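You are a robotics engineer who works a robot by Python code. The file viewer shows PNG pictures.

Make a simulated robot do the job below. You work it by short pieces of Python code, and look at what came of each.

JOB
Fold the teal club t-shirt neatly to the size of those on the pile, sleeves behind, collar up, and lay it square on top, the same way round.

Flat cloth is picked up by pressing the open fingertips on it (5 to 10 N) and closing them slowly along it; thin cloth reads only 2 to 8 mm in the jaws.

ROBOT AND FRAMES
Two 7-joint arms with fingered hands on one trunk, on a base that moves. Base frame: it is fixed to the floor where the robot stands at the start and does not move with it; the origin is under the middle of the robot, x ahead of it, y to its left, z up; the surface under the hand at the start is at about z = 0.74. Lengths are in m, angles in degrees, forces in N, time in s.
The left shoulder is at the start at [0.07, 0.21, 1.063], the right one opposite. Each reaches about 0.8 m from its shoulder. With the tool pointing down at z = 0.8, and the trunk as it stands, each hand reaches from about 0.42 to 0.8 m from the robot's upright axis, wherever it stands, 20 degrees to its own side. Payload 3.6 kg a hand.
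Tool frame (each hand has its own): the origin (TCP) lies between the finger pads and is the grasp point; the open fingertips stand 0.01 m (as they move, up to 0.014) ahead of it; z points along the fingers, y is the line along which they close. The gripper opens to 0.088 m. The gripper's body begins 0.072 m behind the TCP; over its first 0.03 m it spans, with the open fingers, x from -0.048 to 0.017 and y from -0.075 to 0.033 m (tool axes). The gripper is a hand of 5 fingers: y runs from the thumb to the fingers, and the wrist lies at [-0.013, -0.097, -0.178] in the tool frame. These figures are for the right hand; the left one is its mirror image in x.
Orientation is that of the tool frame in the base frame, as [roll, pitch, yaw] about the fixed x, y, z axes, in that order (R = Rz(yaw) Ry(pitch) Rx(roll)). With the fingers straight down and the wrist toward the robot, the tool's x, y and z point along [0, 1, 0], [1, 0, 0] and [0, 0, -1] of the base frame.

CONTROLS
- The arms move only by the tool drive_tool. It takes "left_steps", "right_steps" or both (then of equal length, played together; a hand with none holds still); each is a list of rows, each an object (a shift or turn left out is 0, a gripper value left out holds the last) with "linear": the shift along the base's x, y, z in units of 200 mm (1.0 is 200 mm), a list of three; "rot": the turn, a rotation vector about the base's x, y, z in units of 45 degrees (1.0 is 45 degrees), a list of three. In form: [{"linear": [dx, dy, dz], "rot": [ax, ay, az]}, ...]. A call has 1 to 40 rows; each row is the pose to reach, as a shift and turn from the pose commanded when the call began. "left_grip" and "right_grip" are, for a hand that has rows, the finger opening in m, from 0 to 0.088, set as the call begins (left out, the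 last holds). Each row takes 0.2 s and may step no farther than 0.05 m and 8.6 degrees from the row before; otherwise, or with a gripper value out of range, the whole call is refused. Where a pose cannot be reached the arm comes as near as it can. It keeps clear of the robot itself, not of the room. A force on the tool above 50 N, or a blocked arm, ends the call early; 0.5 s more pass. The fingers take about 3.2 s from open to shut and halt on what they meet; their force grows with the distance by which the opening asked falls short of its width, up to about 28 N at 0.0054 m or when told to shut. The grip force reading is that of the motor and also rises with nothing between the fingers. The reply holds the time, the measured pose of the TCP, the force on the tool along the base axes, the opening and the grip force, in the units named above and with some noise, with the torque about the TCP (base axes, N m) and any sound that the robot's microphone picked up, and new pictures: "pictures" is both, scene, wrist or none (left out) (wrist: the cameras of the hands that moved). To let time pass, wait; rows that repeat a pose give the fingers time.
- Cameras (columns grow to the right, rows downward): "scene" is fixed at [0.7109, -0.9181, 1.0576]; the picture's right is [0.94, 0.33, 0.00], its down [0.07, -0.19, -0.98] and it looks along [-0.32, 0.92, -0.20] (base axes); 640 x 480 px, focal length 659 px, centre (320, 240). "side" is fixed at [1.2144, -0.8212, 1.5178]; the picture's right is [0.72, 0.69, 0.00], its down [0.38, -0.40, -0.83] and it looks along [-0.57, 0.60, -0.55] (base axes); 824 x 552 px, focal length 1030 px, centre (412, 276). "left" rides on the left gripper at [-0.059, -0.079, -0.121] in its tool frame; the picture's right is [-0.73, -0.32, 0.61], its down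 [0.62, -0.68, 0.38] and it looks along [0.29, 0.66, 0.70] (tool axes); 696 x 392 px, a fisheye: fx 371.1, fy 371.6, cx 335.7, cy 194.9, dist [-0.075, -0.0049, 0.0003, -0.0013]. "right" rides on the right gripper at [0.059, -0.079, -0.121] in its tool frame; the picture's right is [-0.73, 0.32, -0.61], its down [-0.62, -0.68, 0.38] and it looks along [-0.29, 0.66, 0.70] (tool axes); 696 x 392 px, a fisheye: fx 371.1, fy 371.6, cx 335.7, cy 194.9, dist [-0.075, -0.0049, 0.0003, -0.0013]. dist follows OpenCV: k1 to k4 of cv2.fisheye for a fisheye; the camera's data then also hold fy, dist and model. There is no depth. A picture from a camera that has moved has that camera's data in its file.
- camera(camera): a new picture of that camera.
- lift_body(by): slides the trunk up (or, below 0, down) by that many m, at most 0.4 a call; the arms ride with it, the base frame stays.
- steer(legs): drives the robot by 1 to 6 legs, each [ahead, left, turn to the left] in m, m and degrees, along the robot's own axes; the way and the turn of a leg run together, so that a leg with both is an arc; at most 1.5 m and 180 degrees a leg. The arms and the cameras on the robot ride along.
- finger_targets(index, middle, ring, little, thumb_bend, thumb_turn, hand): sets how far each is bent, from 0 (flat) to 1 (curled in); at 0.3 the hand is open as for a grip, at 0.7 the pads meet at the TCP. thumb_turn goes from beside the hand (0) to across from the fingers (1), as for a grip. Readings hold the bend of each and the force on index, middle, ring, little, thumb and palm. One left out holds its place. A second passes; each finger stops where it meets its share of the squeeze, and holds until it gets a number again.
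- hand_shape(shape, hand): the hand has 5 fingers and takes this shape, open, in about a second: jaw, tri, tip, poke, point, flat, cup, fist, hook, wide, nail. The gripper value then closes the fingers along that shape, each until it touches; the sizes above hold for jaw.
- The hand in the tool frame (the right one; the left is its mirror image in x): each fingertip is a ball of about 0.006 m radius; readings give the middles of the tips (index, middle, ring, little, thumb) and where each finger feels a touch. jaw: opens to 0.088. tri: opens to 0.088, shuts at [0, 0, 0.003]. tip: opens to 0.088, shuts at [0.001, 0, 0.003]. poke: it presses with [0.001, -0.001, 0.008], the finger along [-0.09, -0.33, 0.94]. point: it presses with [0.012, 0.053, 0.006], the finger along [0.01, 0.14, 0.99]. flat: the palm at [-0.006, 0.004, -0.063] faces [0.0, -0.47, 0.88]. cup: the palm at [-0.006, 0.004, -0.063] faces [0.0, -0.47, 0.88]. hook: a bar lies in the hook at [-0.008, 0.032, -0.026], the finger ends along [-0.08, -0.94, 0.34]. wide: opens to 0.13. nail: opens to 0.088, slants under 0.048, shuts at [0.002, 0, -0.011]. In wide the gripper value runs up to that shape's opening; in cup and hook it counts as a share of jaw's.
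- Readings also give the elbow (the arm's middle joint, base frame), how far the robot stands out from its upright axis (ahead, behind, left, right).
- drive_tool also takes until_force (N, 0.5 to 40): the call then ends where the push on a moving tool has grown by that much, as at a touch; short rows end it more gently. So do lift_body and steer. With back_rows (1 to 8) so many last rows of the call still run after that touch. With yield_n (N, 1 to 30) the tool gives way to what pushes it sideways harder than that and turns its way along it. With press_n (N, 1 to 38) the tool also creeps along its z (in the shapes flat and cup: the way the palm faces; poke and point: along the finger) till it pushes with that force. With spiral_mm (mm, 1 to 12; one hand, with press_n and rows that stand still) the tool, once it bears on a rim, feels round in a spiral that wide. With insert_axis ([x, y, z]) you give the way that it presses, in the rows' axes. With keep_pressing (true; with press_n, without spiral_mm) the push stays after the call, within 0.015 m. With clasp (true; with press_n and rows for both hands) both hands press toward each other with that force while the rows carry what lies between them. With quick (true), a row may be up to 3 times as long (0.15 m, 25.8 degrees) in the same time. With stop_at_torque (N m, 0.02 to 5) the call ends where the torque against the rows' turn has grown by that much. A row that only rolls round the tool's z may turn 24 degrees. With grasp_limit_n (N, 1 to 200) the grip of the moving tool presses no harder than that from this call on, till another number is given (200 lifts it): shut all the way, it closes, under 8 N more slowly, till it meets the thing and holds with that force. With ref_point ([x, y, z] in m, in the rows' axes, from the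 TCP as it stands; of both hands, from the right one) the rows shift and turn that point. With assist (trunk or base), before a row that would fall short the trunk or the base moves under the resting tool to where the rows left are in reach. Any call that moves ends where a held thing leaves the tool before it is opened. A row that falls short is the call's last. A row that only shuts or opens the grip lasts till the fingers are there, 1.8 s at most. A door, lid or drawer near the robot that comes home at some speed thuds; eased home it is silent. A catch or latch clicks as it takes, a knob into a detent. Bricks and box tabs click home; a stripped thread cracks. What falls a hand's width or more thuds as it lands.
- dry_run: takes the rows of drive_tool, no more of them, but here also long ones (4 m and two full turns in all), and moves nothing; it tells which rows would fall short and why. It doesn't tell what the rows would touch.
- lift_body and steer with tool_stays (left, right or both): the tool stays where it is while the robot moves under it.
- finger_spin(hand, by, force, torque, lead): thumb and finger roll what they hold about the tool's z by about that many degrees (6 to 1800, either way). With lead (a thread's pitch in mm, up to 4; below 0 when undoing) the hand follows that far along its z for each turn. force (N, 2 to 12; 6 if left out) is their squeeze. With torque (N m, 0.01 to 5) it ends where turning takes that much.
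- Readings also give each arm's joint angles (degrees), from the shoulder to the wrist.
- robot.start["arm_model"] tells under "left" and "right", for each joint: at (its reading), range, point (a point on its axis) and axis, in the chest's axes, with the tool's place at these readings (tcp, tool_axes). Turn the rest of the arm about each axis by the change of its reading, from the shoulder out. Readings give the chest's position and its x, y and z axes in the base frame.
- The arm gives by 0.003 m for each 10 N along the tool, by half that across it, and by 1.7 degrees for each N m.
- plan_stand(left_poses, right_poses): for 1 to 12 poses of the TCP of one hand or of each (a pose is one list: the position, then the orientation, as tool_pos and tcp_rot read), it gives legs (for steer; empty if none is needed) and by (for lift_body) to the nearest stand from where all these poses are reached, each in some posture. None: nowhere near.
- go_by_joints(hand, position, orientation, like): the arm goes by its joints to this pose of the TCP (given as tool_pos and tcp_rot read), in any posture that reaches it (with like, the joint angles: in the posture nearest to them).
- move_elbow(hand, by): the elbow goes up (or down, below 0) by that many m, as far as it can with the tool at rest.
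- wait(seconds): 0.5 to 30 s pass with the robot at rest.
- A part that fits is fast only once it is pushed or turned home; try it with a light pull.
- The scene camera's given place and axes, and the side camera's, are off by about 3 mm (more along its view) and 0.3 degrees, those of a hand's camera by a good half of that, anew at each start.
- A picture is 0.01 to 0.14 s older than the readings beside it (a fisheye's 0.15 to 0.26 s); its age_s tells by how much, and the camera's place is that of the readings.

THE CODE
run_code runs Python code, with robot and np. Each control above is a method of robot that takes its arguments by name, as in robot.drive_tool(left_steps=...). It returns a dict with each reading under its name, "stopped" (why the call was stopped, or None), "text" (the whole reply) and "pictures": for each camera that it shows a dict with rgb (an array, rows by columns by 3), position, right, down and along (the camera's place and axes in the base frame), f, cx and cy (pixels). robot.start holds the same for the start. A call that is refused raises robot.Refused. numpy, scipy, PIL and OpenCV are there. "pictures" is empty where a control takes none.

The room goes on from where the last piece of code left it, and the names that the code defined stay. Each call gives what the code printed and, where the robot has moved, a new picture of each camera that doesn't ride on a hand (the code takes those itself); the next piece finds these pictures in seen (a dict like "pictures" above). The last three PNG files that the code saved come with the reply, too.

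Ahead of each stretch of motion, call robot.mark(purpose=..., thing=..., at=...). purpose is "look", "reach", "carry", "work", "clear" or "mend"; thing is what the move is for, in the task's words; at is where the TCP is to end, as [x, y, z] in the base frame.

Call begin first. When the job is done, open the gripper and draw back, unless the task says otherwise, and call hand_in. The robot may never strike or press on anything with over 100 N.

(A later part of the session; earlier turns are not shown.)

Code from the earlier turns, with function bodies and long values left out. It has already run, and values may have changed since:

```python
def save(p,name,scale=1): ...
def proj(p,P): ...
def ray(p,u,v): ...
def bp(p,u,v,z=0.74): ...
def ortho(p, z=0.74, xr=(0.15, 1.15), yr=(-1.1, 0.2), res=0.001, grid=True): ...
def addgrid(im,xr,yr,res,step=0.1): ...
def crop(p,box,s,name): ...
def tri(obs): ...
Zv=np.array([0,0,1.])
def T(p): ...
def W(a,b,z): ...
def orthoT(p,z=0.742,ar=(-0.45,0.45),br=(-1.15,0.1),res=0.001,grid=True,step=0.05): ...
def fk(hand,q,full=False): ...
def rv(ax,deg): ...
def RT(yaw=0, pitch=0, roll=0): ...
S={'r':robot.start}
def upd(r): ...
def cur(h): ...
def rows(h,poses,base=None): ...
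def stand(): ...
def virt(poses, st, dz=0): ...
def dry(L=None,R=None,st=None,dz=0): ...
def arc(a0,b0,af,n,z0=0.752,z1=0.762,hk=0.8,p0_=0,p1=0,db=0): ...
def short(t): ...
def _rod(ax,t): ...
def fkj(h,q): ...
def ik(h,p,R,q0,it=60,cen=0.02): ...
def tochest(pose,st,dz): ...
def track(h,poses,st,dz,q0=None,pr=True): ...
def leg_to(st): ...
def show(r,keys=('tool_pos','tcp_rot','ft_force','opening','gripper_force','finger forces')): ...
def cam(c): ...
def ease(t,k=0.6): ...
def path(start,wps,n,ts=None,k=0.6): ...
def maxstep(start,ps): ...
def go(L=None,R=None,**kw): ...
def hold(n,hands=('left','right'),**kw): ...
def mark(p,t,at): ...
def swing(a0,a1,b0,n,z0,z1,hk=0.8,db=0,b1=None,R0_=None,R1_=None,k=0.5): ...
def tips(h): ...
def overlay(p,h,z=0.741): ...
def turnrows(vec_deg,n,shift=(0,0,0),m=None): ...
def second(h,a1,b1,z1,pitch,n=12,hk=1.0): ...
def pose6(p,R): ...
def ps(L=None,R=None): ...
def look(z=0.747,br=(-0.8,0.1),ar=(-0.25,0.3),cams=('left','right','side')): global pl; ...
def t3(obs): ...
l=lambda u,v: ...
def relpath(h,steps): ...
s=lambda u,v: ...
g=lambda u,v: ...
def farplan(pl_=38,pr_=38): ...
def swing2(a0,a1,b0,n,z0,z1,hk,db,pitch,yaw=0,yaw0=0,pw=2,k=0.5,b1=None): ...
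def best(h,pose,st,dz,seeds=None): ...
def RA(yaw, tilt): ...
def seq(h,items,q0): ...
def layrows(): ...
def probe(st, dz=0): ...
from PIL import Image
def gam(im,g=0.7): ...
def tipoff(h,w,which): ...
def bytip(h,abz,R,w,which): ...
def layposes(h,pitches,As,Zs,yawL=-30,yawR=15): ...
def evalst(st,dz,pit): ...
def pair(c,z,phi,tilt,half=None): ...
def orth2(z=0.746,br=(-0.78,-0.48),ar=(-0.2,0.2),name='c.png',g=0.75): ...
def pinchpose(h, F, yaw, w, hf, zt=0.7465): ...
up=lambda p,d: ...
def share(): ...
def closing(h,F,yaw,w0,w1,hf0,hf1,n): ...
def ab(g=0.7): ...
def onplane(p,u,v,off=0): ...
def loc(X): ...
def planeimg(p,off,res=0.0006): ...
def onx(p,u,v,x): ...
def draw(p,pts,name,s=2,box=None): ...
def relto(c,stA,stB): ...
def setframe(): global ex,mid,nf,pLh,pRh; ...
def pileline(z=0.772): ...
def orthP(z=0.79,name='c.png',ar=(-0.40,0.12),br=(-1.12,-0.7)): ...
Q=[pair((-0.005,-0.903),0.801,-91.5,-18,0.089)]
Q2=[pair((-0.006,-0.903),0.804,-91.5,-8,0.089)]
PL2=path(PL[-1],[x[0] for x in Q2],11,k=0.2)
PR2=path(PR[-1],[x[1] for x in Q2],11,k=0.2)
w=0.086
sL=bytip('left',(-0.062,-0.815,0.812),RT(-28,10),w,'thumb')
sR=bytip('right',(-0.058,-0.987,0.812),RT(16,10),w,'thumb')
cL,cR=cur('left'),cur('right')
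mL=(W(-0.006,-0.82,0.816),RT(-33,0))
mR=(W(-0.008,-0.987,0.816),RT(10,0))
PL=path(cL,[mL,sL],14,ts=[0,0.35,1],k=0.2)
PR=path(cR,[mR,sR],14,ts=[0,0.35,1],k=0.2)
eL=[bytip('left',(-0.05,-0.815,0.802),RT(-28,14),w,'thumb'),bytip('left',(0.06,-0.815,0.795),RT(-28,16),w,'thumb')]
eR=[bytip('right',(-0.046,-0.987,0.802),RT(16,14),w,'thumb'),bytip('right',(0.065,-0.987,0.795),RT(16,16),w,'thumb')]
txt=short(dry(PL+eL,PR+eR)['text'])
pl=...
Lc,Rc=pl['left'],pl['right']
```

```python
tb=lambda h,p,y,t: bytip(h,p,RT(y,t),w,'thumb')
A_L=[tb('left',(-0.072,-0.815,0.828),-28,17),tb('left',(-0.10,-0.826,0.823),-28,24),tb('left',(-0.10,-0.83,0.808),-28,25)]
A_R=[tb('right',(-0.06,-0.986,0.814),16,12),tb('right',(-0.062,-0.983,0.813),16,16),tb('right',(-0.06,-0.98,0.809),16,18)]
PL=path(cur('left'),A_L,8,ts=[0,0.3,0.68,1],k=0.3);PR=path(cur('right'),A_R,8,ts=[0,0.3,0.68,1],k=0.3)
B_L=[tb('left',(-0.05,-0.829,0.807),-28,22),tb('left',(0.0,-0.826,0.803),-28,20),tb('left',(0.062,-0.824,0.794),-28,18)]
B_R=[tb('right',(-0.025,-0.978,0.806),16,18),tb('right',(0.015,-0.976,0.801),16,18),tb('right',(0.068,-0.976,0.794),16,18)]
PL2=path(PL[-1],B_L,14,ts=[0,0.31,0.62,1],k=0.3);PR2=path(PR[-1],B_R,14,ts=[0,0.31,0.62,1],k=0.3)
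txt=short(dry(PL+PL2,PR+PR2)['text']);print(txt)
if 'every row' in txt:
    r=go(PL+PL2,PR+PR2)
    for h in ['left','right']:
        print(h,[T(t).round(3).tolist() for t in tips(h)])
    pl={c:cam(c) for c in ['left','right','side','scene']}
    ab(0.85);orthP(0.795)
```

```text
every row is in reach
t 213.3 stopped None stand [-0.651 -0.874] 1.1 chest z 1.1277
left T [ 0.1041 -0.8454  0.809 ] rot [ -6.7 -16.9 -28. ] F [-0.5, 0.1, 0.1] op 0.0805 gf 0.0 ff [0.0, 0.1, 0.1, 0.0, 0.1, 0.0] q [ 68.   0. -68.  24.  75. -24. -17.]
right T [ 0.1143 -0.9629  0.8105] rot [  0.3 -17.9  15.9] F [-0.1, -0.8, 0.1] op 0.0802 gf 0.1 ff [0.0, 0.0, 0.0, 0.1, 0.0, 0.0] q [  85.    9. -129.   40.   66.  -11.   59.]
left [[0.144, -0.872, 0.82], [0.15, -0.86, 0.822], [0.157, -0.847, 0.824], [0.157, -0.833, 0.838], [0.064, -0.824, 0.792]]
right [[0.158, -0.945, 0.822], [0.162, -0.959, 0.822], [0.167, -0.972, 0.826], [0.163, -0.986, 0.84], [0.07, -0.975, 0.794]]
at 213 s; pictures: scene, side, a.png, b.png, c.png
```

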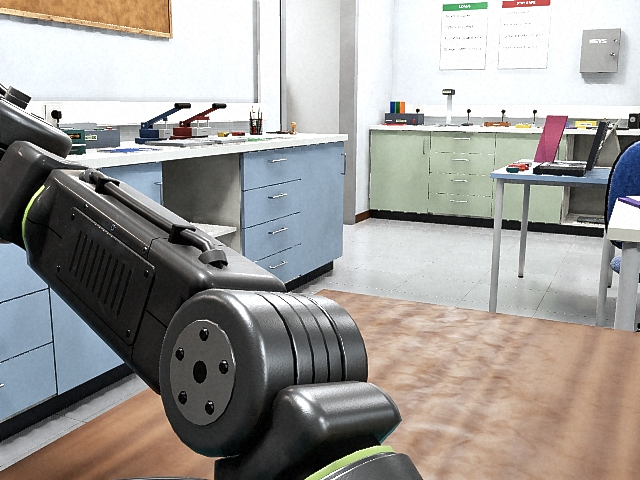

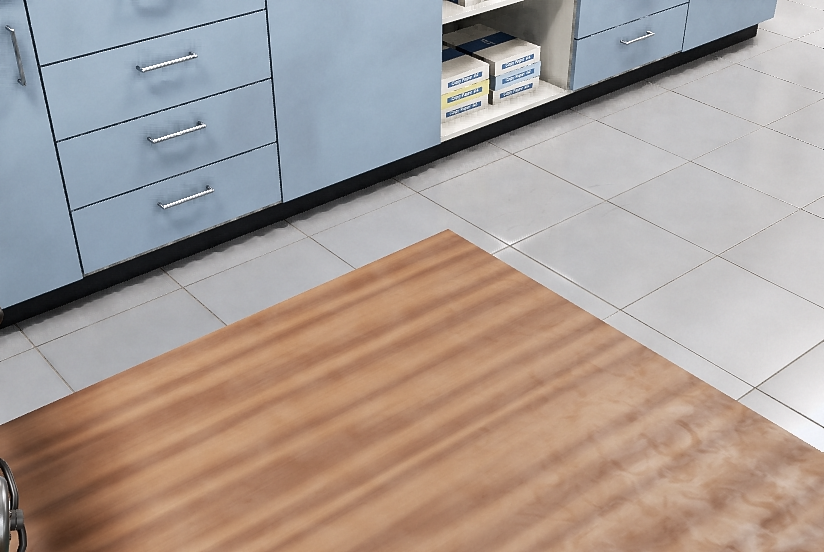

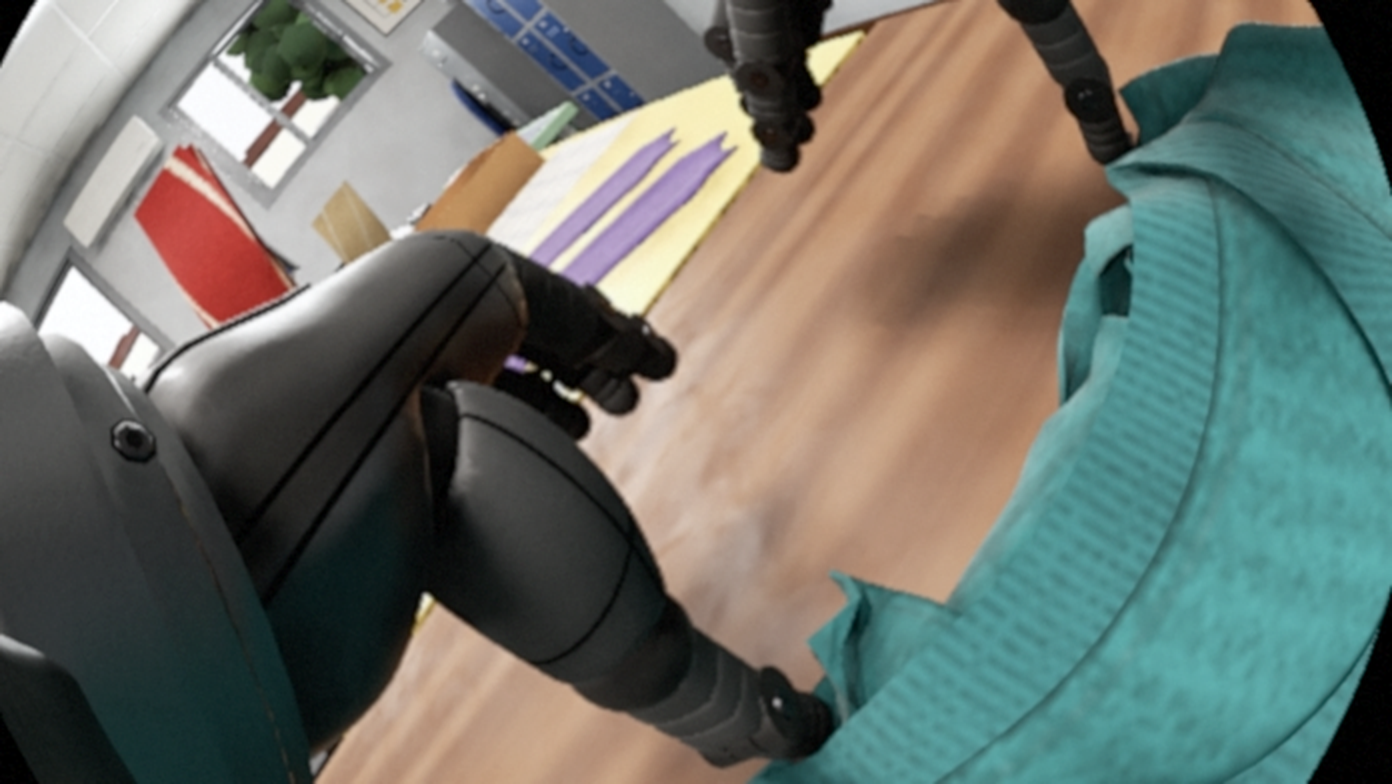

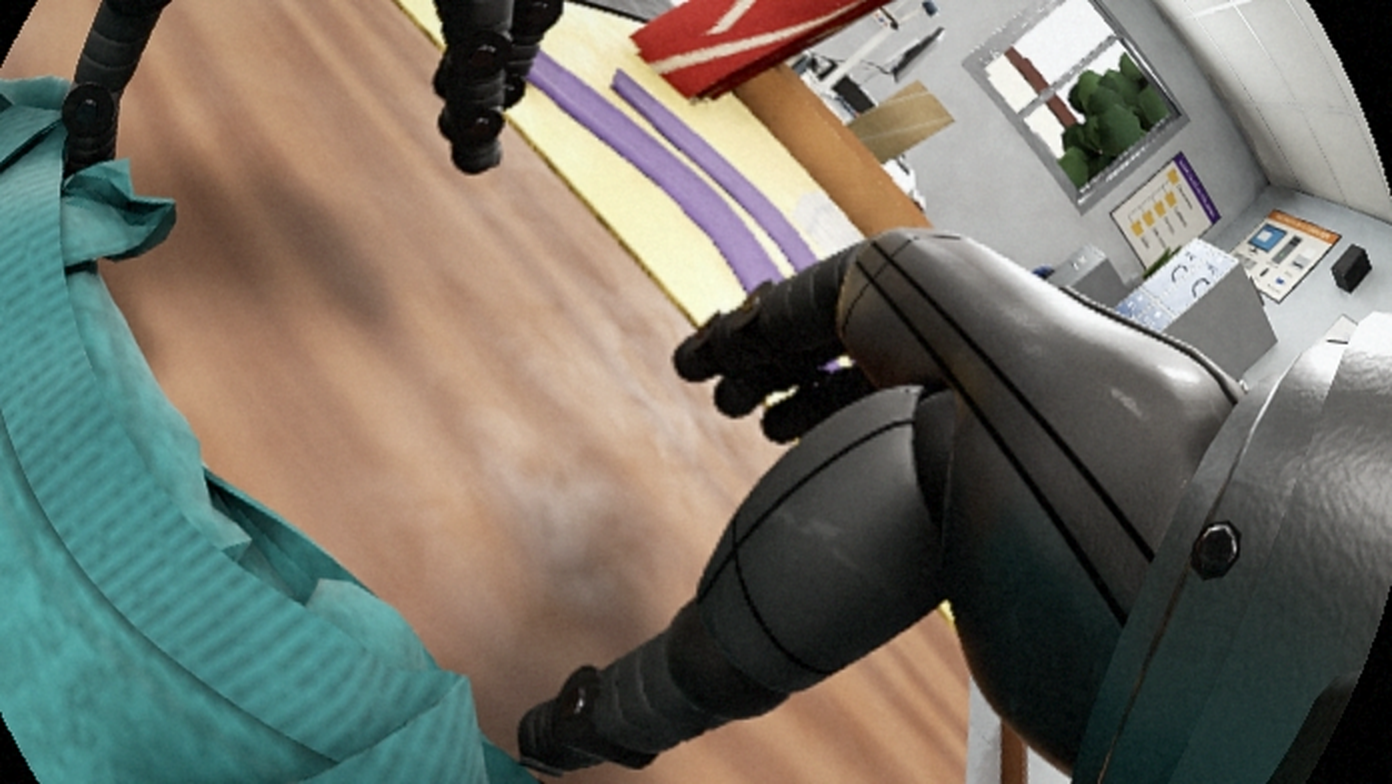

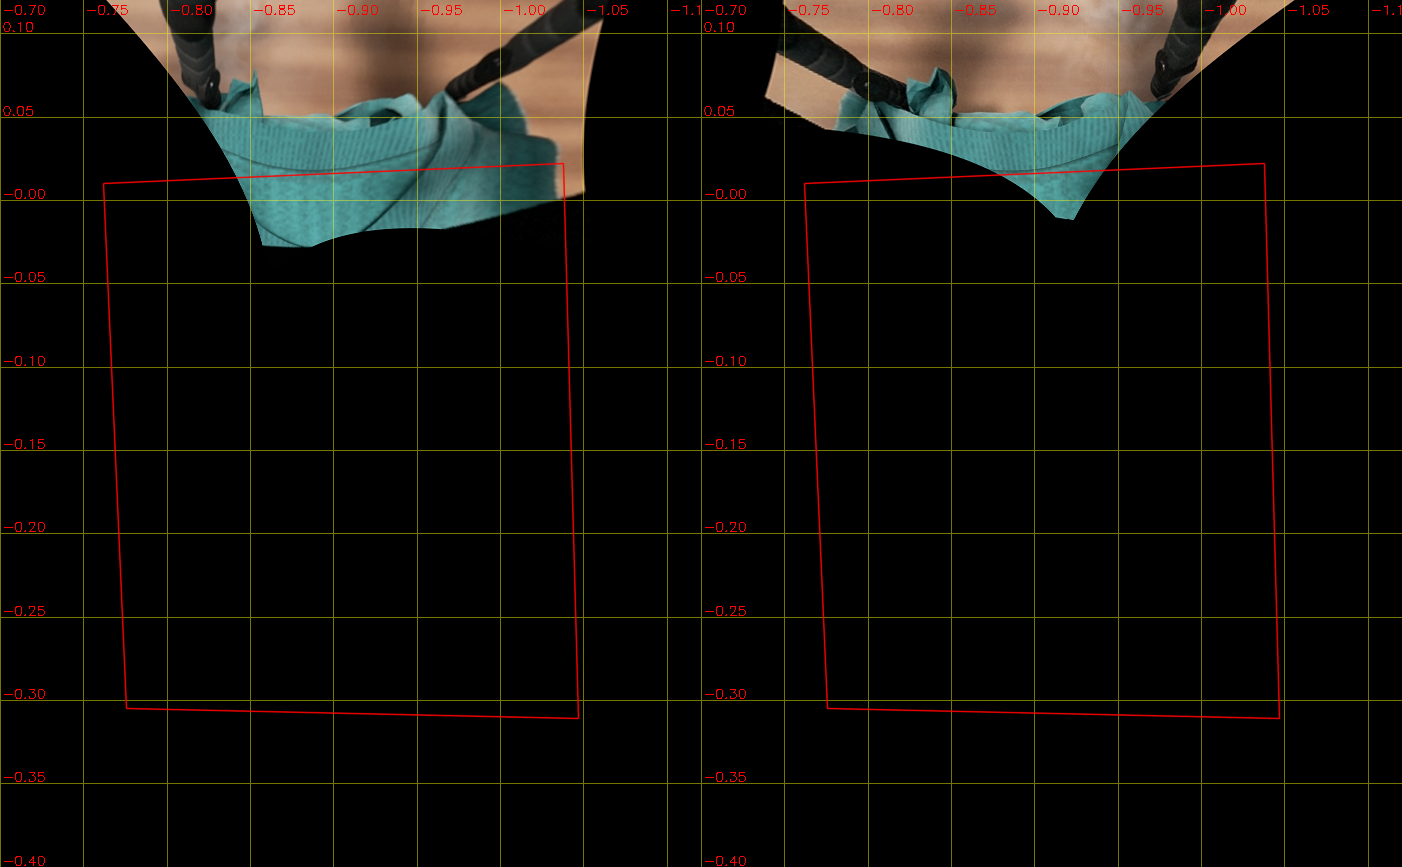

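```python
cL,cR=cur('left'),cur('right')
vL=[(cL[0]+0.045*Zv,RT(-28,14)),(W(0.02,-0.80,0.93),RT(-28,0)),(W(-0.10,-0.745,0.99),RT(-30,-14))]
vR=[(cR[0]+0.045*Zv,RT(16,14)),(W(0.02,-1.01,0.93),RT(20,0)),(W(-0.10,-1.07,0.99),RT(30,-14))]
PL=path(cL,vL,18,k=0.4);PR=path(cR,vR,18,k=0.4)
txt=short(dry(PL,PR)['text']);print(txt)
if 'every row' in txt:
    mark('clear','folded t-shirt',vR[-1][0])
    r=go(PL,PR)
    pl={c:cam(c) for c in ['left','right','side','scene']}
    ab(0.9);orthP(0.795)
```

```text
every row is in reach
t 217.6 stopped None stand [-0.651 -0.874] 1.1 chest z 1.1283
left T [-0.1024 -0.745   0.9907] rot [  5.6  12.9 -29.7] F [0.0, -0.3, 0.4] op 0.0809 gf 0.0 ff [0.0, 0.0, 0.1, 0.0, 0.0, 0.0] q [102.  39. -96.  95.  89. -70.  26.]
right T [-0.1022 -1.0707  0.9898] rot [-2.2 13.8 29.8] F [0.3, 0.5, -0.3] op 0.0802 gf 0.0 ff [0.0, 0.0, 0.0, 0.0, 0.0, 0.1] q [ 116.   49. -115.   98.   99.  -61.   18.]
at 218 s; pictures: scene, side, a.png, b.png, c.png
```

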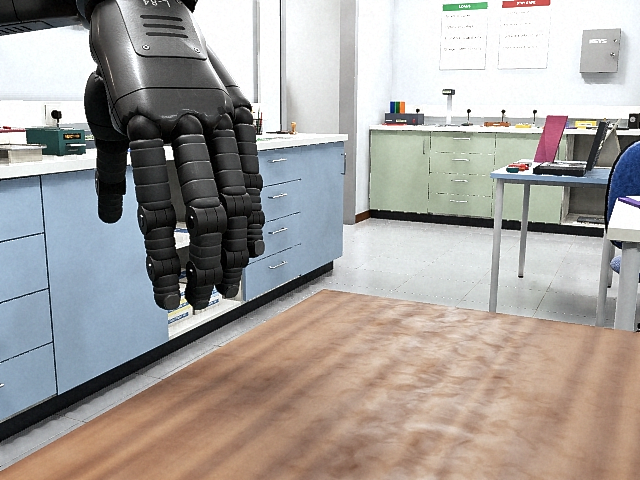

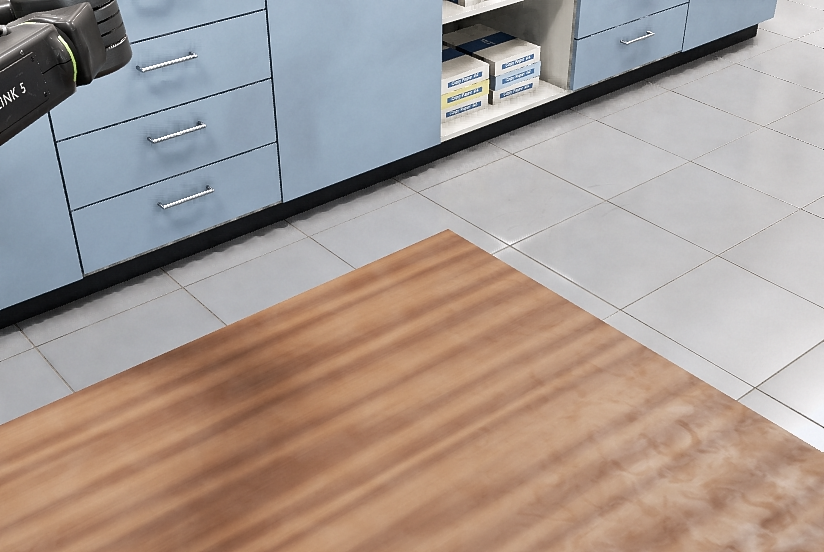

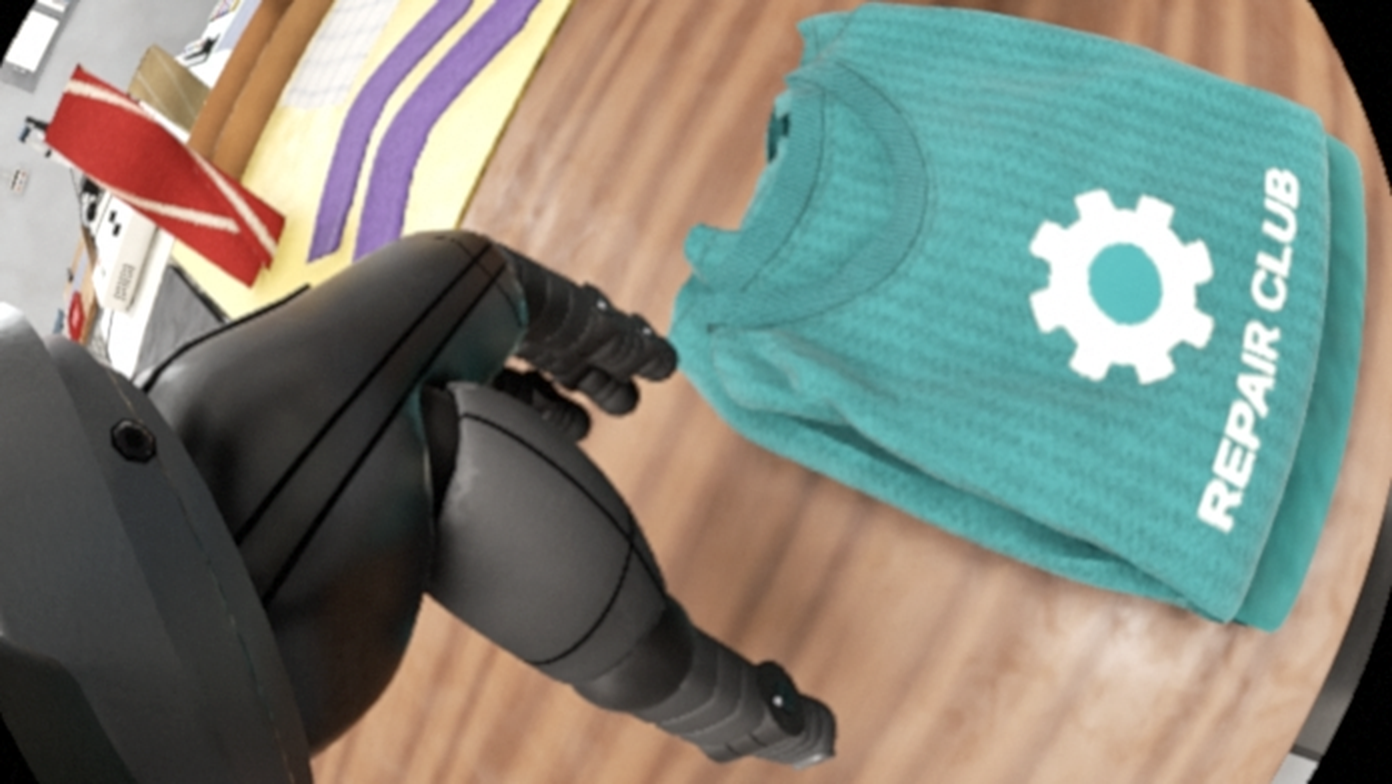

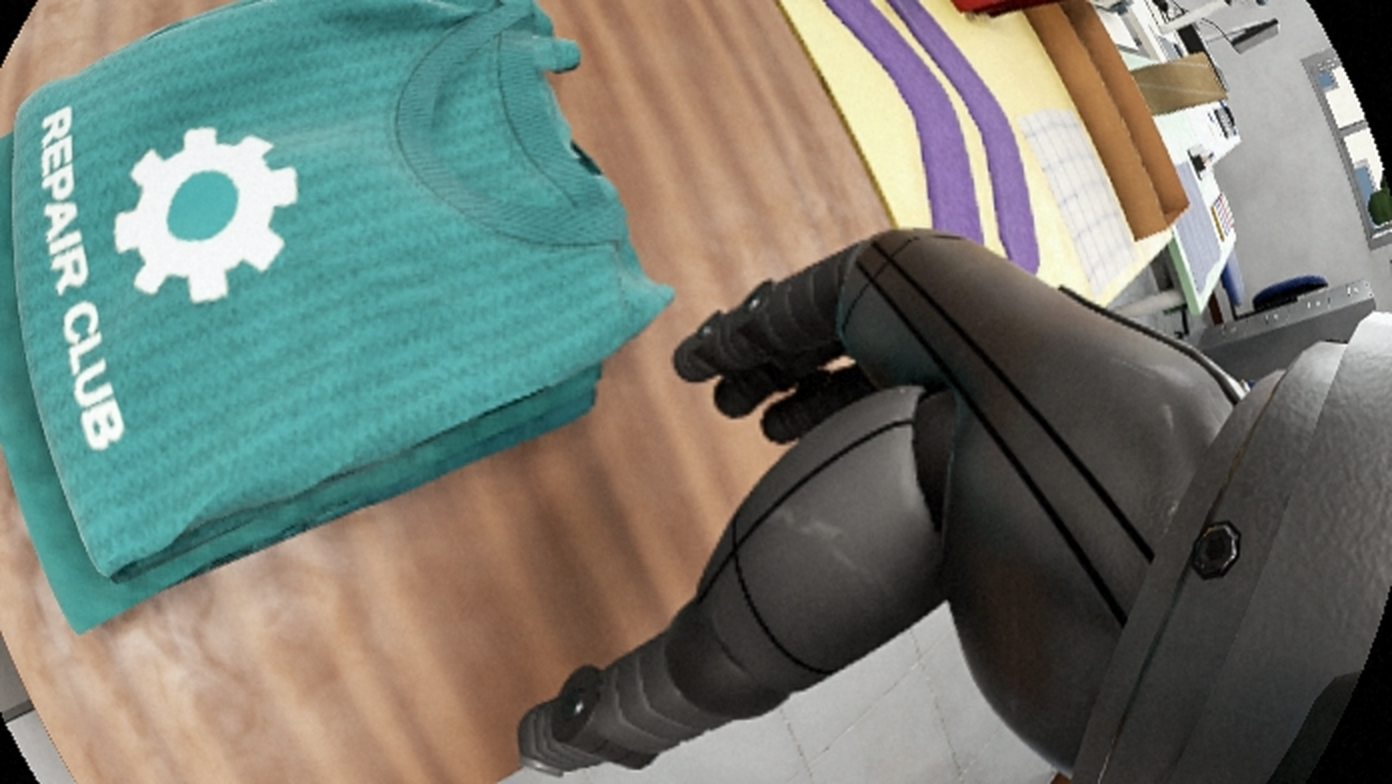

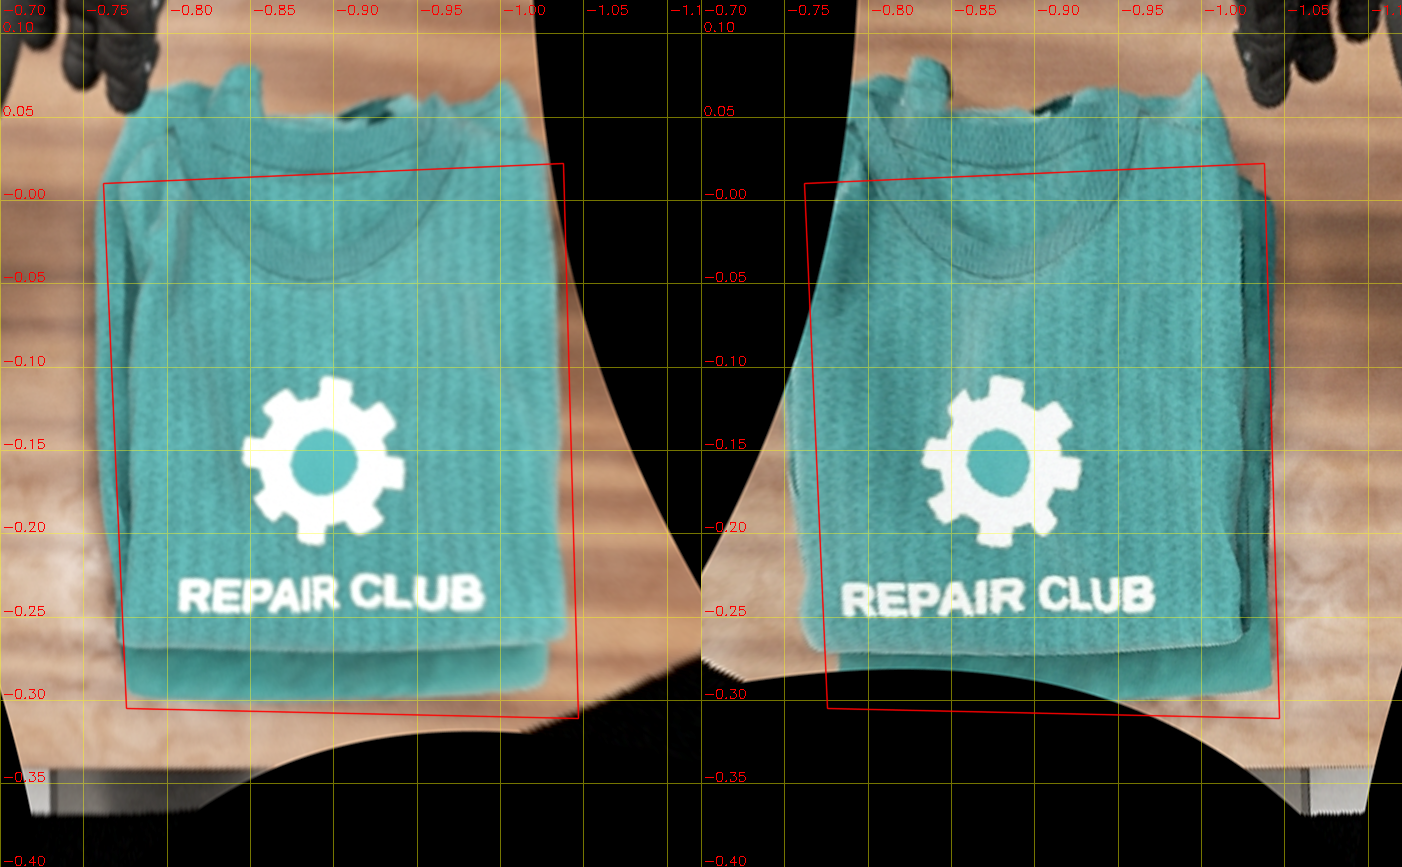

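```python
plv=dict(pl);Lc,Rc=pl['left'],pl['right']
print(T(Lc['position']),T(Rc['position']))
for n,l,r_ in [('gear',(1125,283),(202,205)),('R',(1212,520),(55,112)),('B',(1283,178),(105,440)),('near right corner',(1322,120),(108,577)),('near left corner',(1228,620),(20,103)),('pile near right',(1357,155),(80,633)),
              ('right tip',(785,78),(622,207)),('right neck seam',(806,58),(622,240)),('hem right corner',(798,24),(673,290)),('hem left tab',(692,232),(578,52)),('rib bottom',(925,200),(398,125)),('right shoulder corner',(862,6),(600,362))]:
    print(n,t3([(Lc,l[0]/2,l[1]/2),(Rc,r_[0]/2,r_[1]/2)]))
from scipy.ndimage import gaussian_filter,uniform_filter
def heightmap(P1,P2,ar=(-0.34,0.1),br=(-1.08,-0.72),res=0.001,zs=np.arange(0.735,0.84,0.002),sig=7):
    best=[];
    for z in zs:
        im=[orthoT(p,z=z,br=br,ar=ar,res=res,grid=False).astype(float)[...,1] for p in (P1,P2)]
        im=[gaussian_filter(i,1.0)-gaussian_filter(i,5) for i in im]
        c=gaussian_filter(im[0]*im[1],sig)/np.sqrt(gaussian_filter(im[0]**2,sig)*gaussian_filter(im[1]**2,sig)+1e-6)
        best.append(c)
    best=np.array(best);return zs[best.argmax(0)],best.max(0)
H,Cq=heightmap(Lc,Rc,sig=10)
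for a in np.arange(0.04,-0.31,-0.03):
    i=int((0.1-a)/0.001);print('%.2f'%a,' '.join('%.3f%s'%(H[i,int((-0.72-b)/0.001)],' ' if Cq[i,int((-0.72-b)/0.001)]>0.5 else '?') for b in np.arange(-0.78,-1.03,-0.03)))
Image.fromarray(gam(Lc['rgb'],0.9)[0:330,320:696]).resize((1504,1320),Image.LANCZOS).save('a.png')
Image.fromarray(gam(Rc['rgb'],0.8)[0:330,0:360]).resize((1440,1320),Image.LANCZOS).save('b.png')
```

```text
[-0.1731 -0.7726  1.1261] [-0.1735 -1.0439  1.1266]
gear (array([-0.158 , -0.8874,  0.8123]), array([0.0001, 0.0001]))
R (array([-0.233 , -0.8059,  0.8214]), array([0.0018, 0.0018]))
B (array([-0.2332, -0.9733,  0.8124]), array([0.0004, 0.0004]))
near right corner (array([-0.2587, -1.0258,  0.8076]), array([0.0017, 0.0017]))
near left corner (array([-0.264 , -0.7723,  0.8035]), array([0.0008, 0.0008]))
pile near right (array([-0.2979, -1.0421,  0.7724]), array([0.0011, 0.0011]))
right tip (array([ 0.0527, -0.9505,  0.8116]), array([0.0017, 0.0017]))
right neck seam (array([ 0.0462, -0.9676,  0.8093]), array([0.0013, 0.0013]))
hem right corner (array([ 0.0708, -1.0005,  0.7981]), array([0.0023, 0.0023]))
hem left tab (array([ 0.0698, -0.847 ,  0.8099]), array([0.0022, 0.0022]))
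rib bottom (array([-0.06  , -0.8872,  0.8342]), array([0.0011, 0.0011]))
right shoulder corner (array([ 0.025 , -1.0219,  0.7922]), array([0.0077, 0.0077]))
0.04 0.773? 0.835? 0.807? 0.771? 0.809? 0.813? 0.735? 0.781? 0.741?
0.01 0.787? 0.811? 0.801? 0.783? 0.765? 0.811? 0.811  0.809? 0.807 
-0.02 0.745? 0.817? 0.803  0.797  0.797  0.809? 0.807  0.805  0.755 
-0.05 0.743? 0.839? 0.803  0.743  0.743  0.811  0.763  0.803  0.807 
-0.08 0.815  0.743  0.805  0.745? 0.817  0.815  0.747  0.743  0.807 
-0.11 0.771  0.765? 0.805  0.813  0.815  0.815  0.813  0.761  0.809 
-0.14 0.771  0.825  0.809  0.811  0.815  0.813  0.809  0.779  0.811 
-0.17 0.775  0.825  0.811  0.811  0.813  0.813  0.809  0.779  0.773?
-0.20 0.775  0.823  0.815? 0.809  0.805  0.813  0.813  0.811  0.815 
-0.23 0.831? 0.821  0.743? 0.753  0.805  0.827  0.815  0.815  0.815 
-0.26 0.809? 0.741? 0.743  0.757? 0.807  0.807  0.813  0.801  0.781?
-0.29 0.829? 0.801? 0.735? 0.735? 0.735? 0.737  0.755  0.777  0.761?
at 218 s; pictures: a.png, b.png
```

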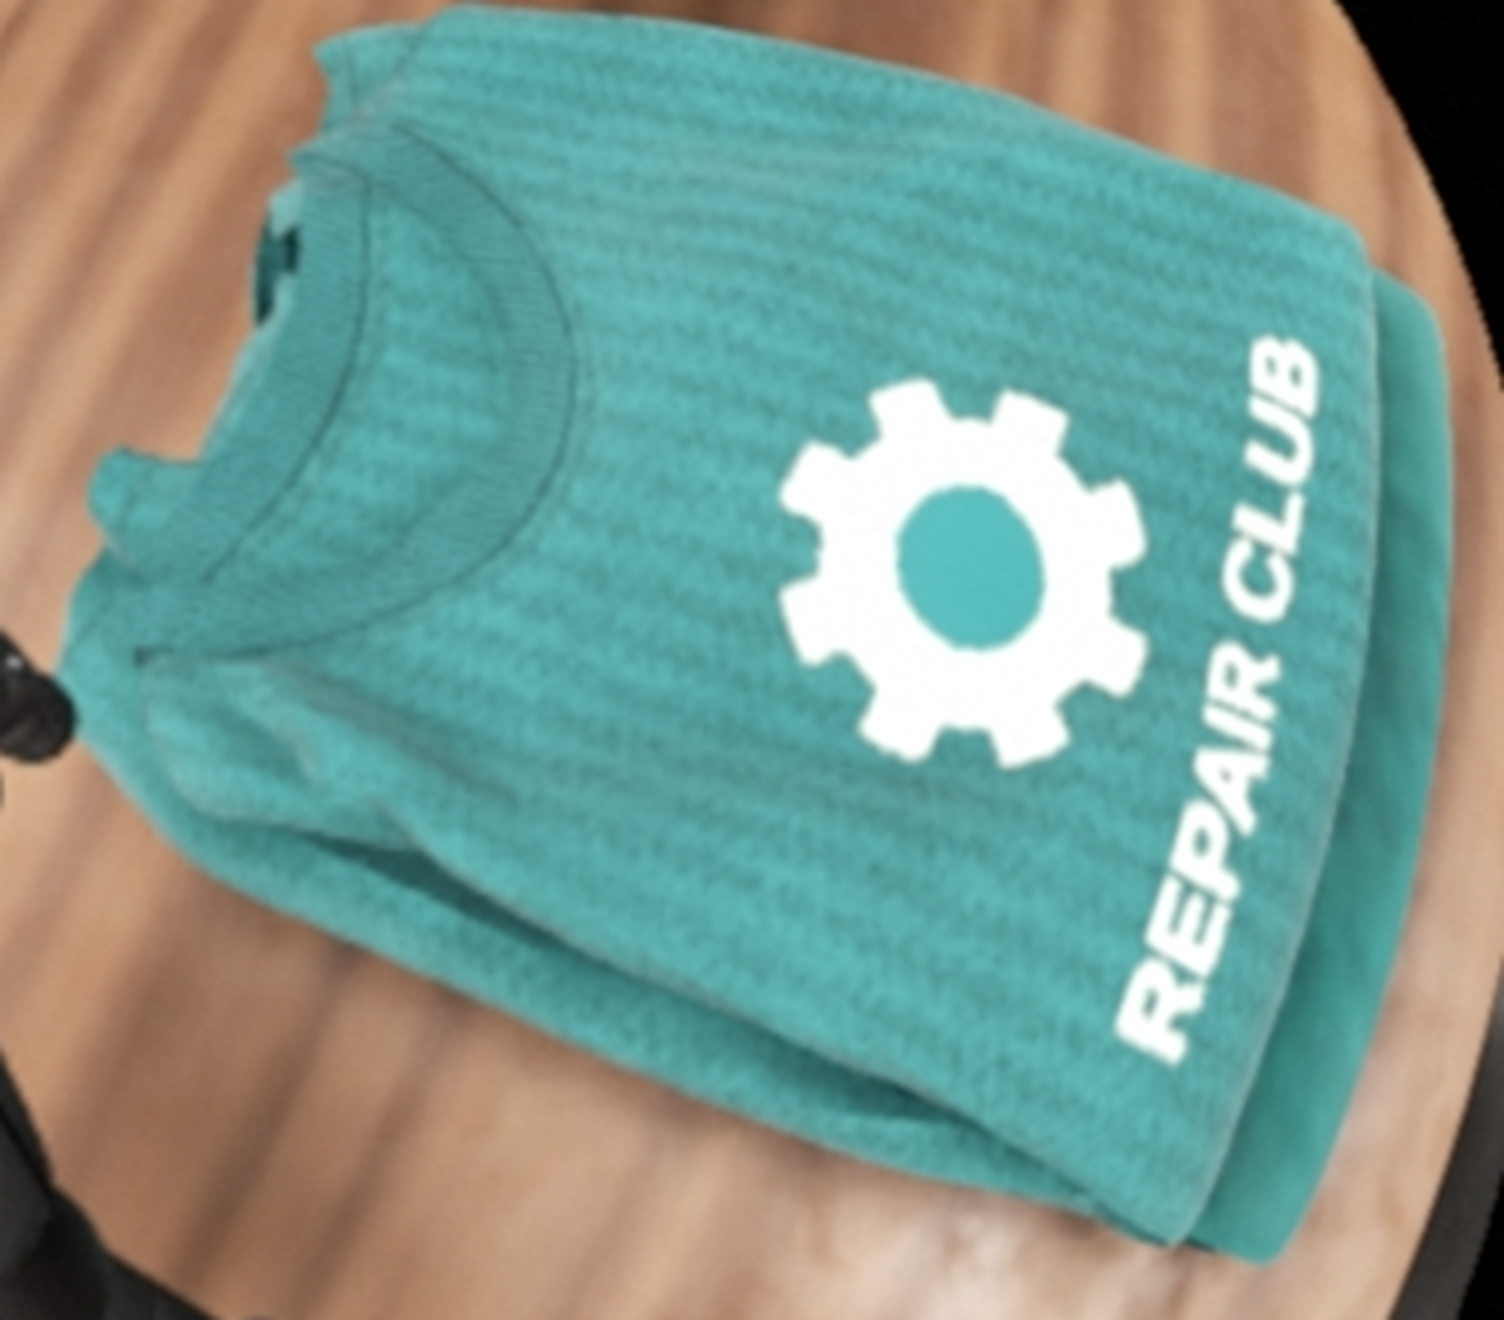

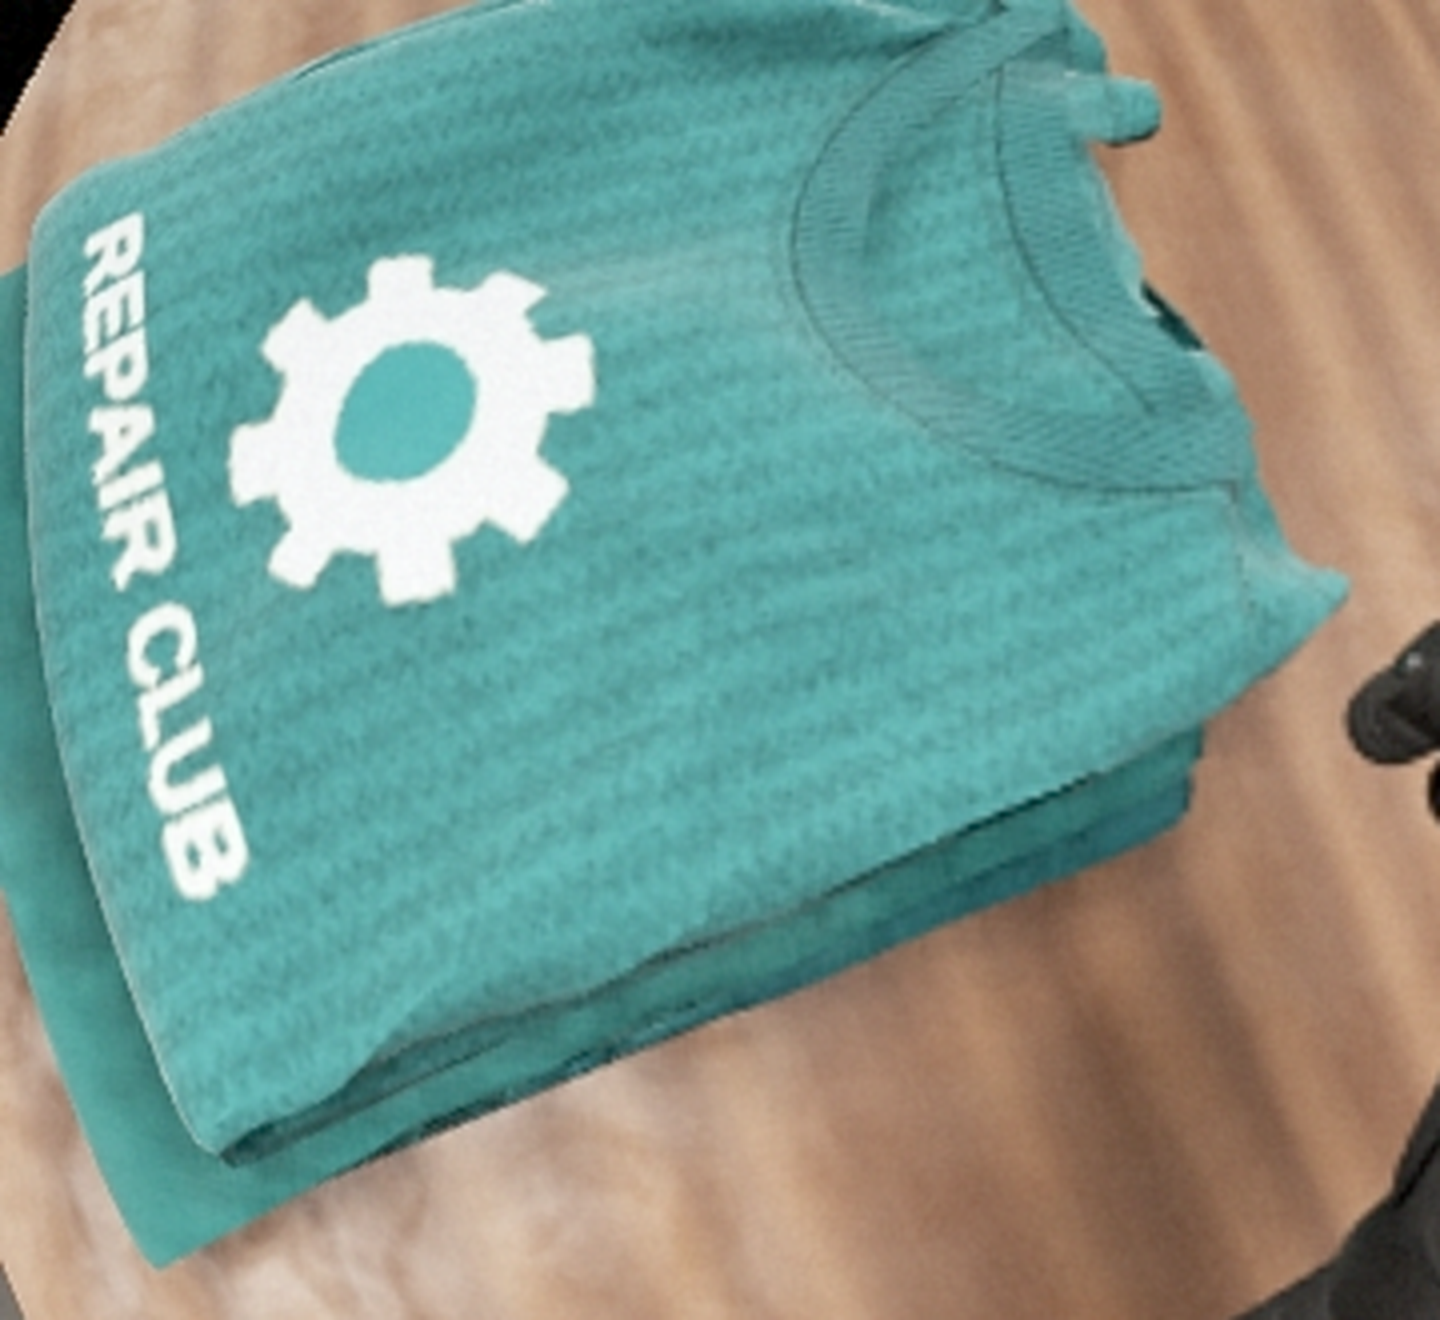

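```python
wg=0.034;PG=48
def gp(h,a,b,z,pit=PG,w=None):
    return bytip(h,(a,b,z),RT(-18 if h=='left' else 18,pit),wg if w is None else w,'thumb')
bL,bR=-0.822,-0.972
AL=[(W(-0.22,-0.78,0.935),RT(-25,15)),gp('left',-0.29,bL+0.003,0.835,42),gp('left',-0.287,bL+0.002,0.793)]
AR=[(W(-0.22,-1.02,0.935),RT(25,15)),gp('right',-0.288,bR-0.003,0.835,42),gp('right',-0.285,bR-0.002,0.793)]
PL=path(cur('left'),AL,20,k=0.4);PR=path(cur('right'),AR,20,k=0.4)
GL=[gp('left',-0.266,bL,0.785),gp('left',-0.315,bL-0.012,0.795),gp('left',-0.35,bL,0.82)]
GR=[gp('right',-0.264,bR,0.785),gp('right',-0.313,bR-0.012,0.795),gp('right',-0.35,bR-0.02,0.82)]
print(maxstep(cur('left'),PL),maxstep(cur('right'),PR))
print(short(dry(PL+GL,PR+GR)['text']))
stn=(-0.651,-0.874,1.1)
for h,P in (('left',AL+GL),('right',AR+GR)):
    track(h,P,stn,0.065,S['r'][h+'_joint angles'])
Image.fromarray(gam(np.hstack([orthoT(pl[c],z=0.77,br=(-1.1,-0.72),ar=(-0.38,-0.2),res=0.0005,step=0.02) for c in ('left','right')]),0.85)).save('a.png')
```

```text
(np.float64(0.0172), np.float64(4.1)) (np.float64(0.0176), np.float64(4.1))
left hand would fall short: row 11, 12, 13, 14, 15, 16, 17, 18, 19, 20 (row 11: joint 4 at its end (1 is at the shoulder); short by 0.014 m and 3.0 degrees | right hand would fall short: row 10, 11, 12, 13, 14, 15, 16, 17, 18, 19, 20, 21, 22, 23 (row 10: joint 4 at its end (1 is at the shoulder); short by 0.009 m and 2.0 degrees
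l [-0.22  -0.78   0.935] [  89.   55. -101.  141.   31.  -63.   77.] err 0.000 mg 3 elb [ 0.27  0.45 -0.01]
l [-0.275 -0.824  0.852] [  8.  41. -65. 139. -45. -60.  69.] err 0.000 mg 5 elb [ 0.11  0.39 -0.24]
l [-0.274 -0.824  0.812] [ -5.  37. -56. 129. -64. -45.  80.] err 0.000 mg 15 elb [ 0.06  0.38 -0.26]
l [-0.253 -0.826  0.804] [ -6.  34. -52. 125. -63. -41.  78.] err 0.000 mg 19 elb [ 0.06  0.36 -0.27]
l [-0.302 -0.838  0.814] [-14.  33. -54. 130. -69. -43.  76.] err 0.000 mg 14 elb [ 0.02  0.36 -0.27]
l [-0.337 -0.826  0.839] [-20.  37. -54. 138. -72. -45.  75.] err 0.000 mg 6 elb [-0.    0.38 -0.25]
r [-0.22  -1.02   0.935] [  88.   71. -100.  143.   33.  -54.   67.] err 0.007 mg 1 elb [ 0.19 -0.49 -0.01]
r [-0.273 -0.97   0.852] [ 14.  57. -71. 142. -48. -62.  85.] err 0.000 mg 2 elb [ 0.12 -0.45 -0.18]
r [-0.272 -0.97   0.812] [ -4.  51. -58. 131. -67. -50.  93.] err 0.000 mg 13 elb [ 0.07 -0.43 -0.21]
r [-0.251 -0.968  0.804] [ -6.  47. -51. 128. -66. -43.  91.] err 0.000 mg 16 elb [ 0.06 -0.42 -0.23]
r [-0.3   -0.98   0.814] [-17.  51. -49. 134. -73. -46.  94.] err 0.000 mg 10 elb [ 0.03 -0.43 -0.21]
r [-0.337 -0.988  0.839] [-23.  56. -50. 142. -78. -50.  94.] err 0.000 mg 2 elb [ 0.01 -0.45 -0.18]
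at 218 s; pictures: scene, side, a.png
```

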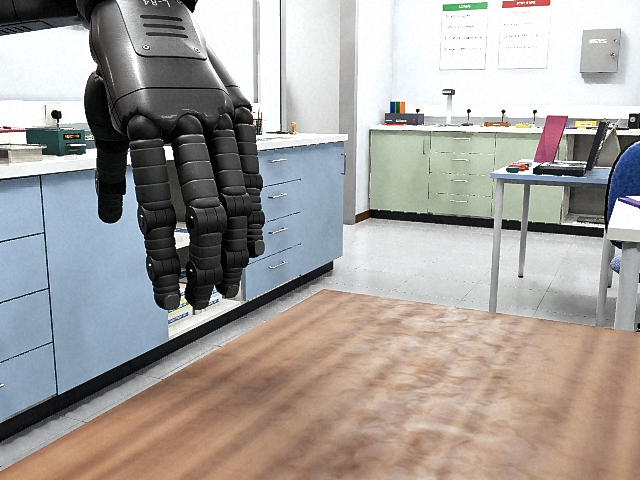

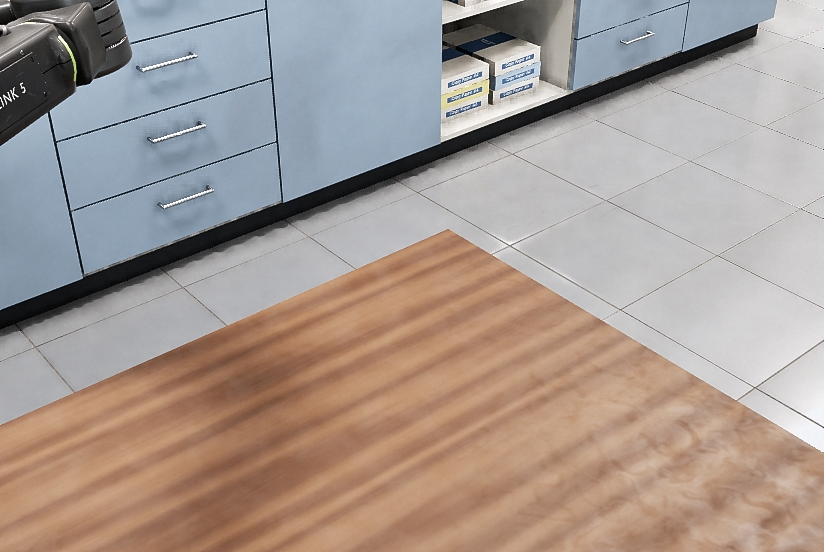

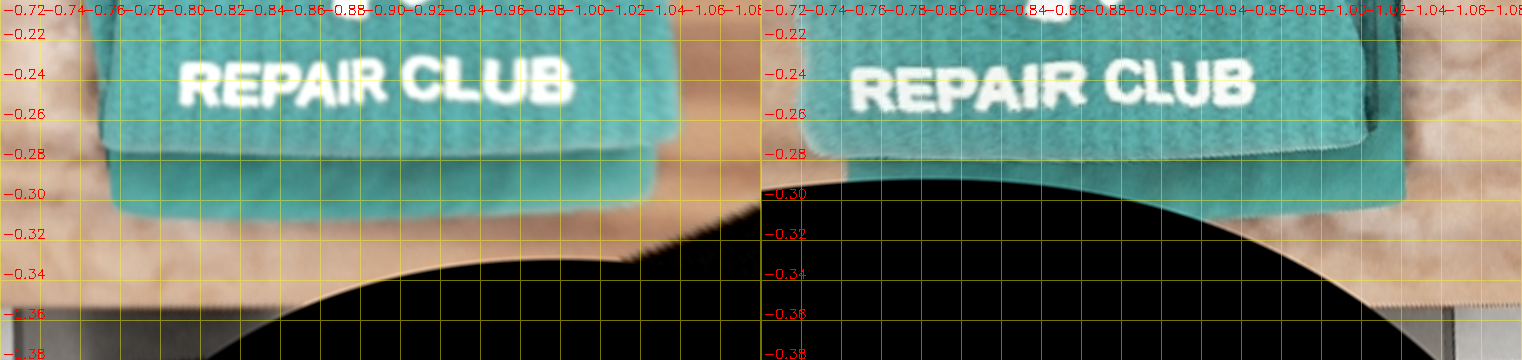

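```python
st2=(-0.815,-0.885,1.1)
d2=W(st2[0],st2[1],0)-stand()[0]
cL,cR=cur('left'),cur('right')
sL,sR=(cL[0]+d2,cL[1]),(cR[0]+d2,cR[1])
AL=[gp('left',-0.293,bL+0.01,0.86,33),gp('left',-0.287,bL+0.002,0.793)]
AR=[gp('right',-0.291,bR-0.02,0.86,33),gp('right',-0.285,bR-0.002,0.793)]
PL=path(sL,AL,16,k=0.4);PR=path(sR,AR,16,k=0.4)
print(maxstep(sL,PL),maxstep(sR,PR))
print(short(dry(PL+GL,PR+GR,st2)['text']))
for h,P in (('left',PL[3::4]+GL),('right',PR[3::4]+GR)):
    track(h,P,st2,0.065,S['r'][h+'_joint angles'])
print(leg_to(st2))
```

```text
(np.float64(0.0147), np.float64(5.1)) (np.float64(0.0161), np.float64(5.0))
every row is in reach
l [-0.271 -0.78   0.965] [ 101.   42. -102.  107.   71.  -57.   45.] err 0.000 mg 24 elb [0.31 0.39 0.04]
l [-0.275 -0.806  0.918] [ 83.  44. -96. 118.  28. -56.  72.] err 0.000 mg 25 elb [ 0.31  0.41 -0.03]
l [-0.275 -0.82   0.862] [ 52.  42. -81. 117. -14. -55.  82.] err 0.000 mg 26 elb [ 0.26  0.4  -0.15]
l [-0.274 -0.824  0.812] [ 30.  37. -68. 106. -47. -43.  92.] err 0.000 mg 38 elb [ 0.21  0.37 -0.22]
l [-0.253 -0.826  0.804] [ 27.  32. -62. 100. -47. -37.  89.] err 0.000 mg 44 elb [ 0.2   0.35 -0.24]
l [-0.302 -0.838  0.814] [ 18.  32. -58. 111. -47. -41.  81.] err 0.000 mg 33 elb [ 0.17  0.36 -0.25]
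l [-0.337 -0.826  0.839] [ 11.  36. -53. 121. -44. -42.  73.] err 0.000 mg 23 elb [ 0.14  0.37 -0.25]
r [-0.27  -1.048  0.965] [ 102.   54. -102.  110.   74.  -55.   36.] err 0.000 mg 26 elb [ 0.27 -0.44  0.04]
r [-0.273 -1.009  0.919] [ 80.  56. -93. 121.  31. -51.  65.] err 0.000 mg 23 elb [ 0.26 -0.45 -0.03]
r [-0.273 -0.982  0.863] [ 49.  51. -78. 120. -14. -51.  83.] err 0.000 mg 24 elb [ 0.23 -0.43 -0.13]
r [-0.272 -0.97   0.812] [ 27.  43. -65. 108. -48. -41.  96.] err 0.000 mg 36 elb [ 0.19 -0.4  -0.21]
r [-0.251 -0.968  0.804] [ 25.  38. -59. 103. -49. -36.  93.] err 0.000 mg 41 elb [ 0.19 -0.38 -0.23]
r [-0.3   -0.98   0.814] [ 15.  43. -54. 114. -49. -38.  89.] err 0.000 mg 30 elb [ 0.15 -0.4  -0.23]
r [-0.337 -0.988  0.839] [  8.  46. -49. 124. -46. -40.  83.] err 0.000 mg 20 elb [ 0.12 -0.42 -0.22]
[-0.1638269958551604, -0.008170697971897838, 0.0]
at 218 s; pictures: scene, side
```

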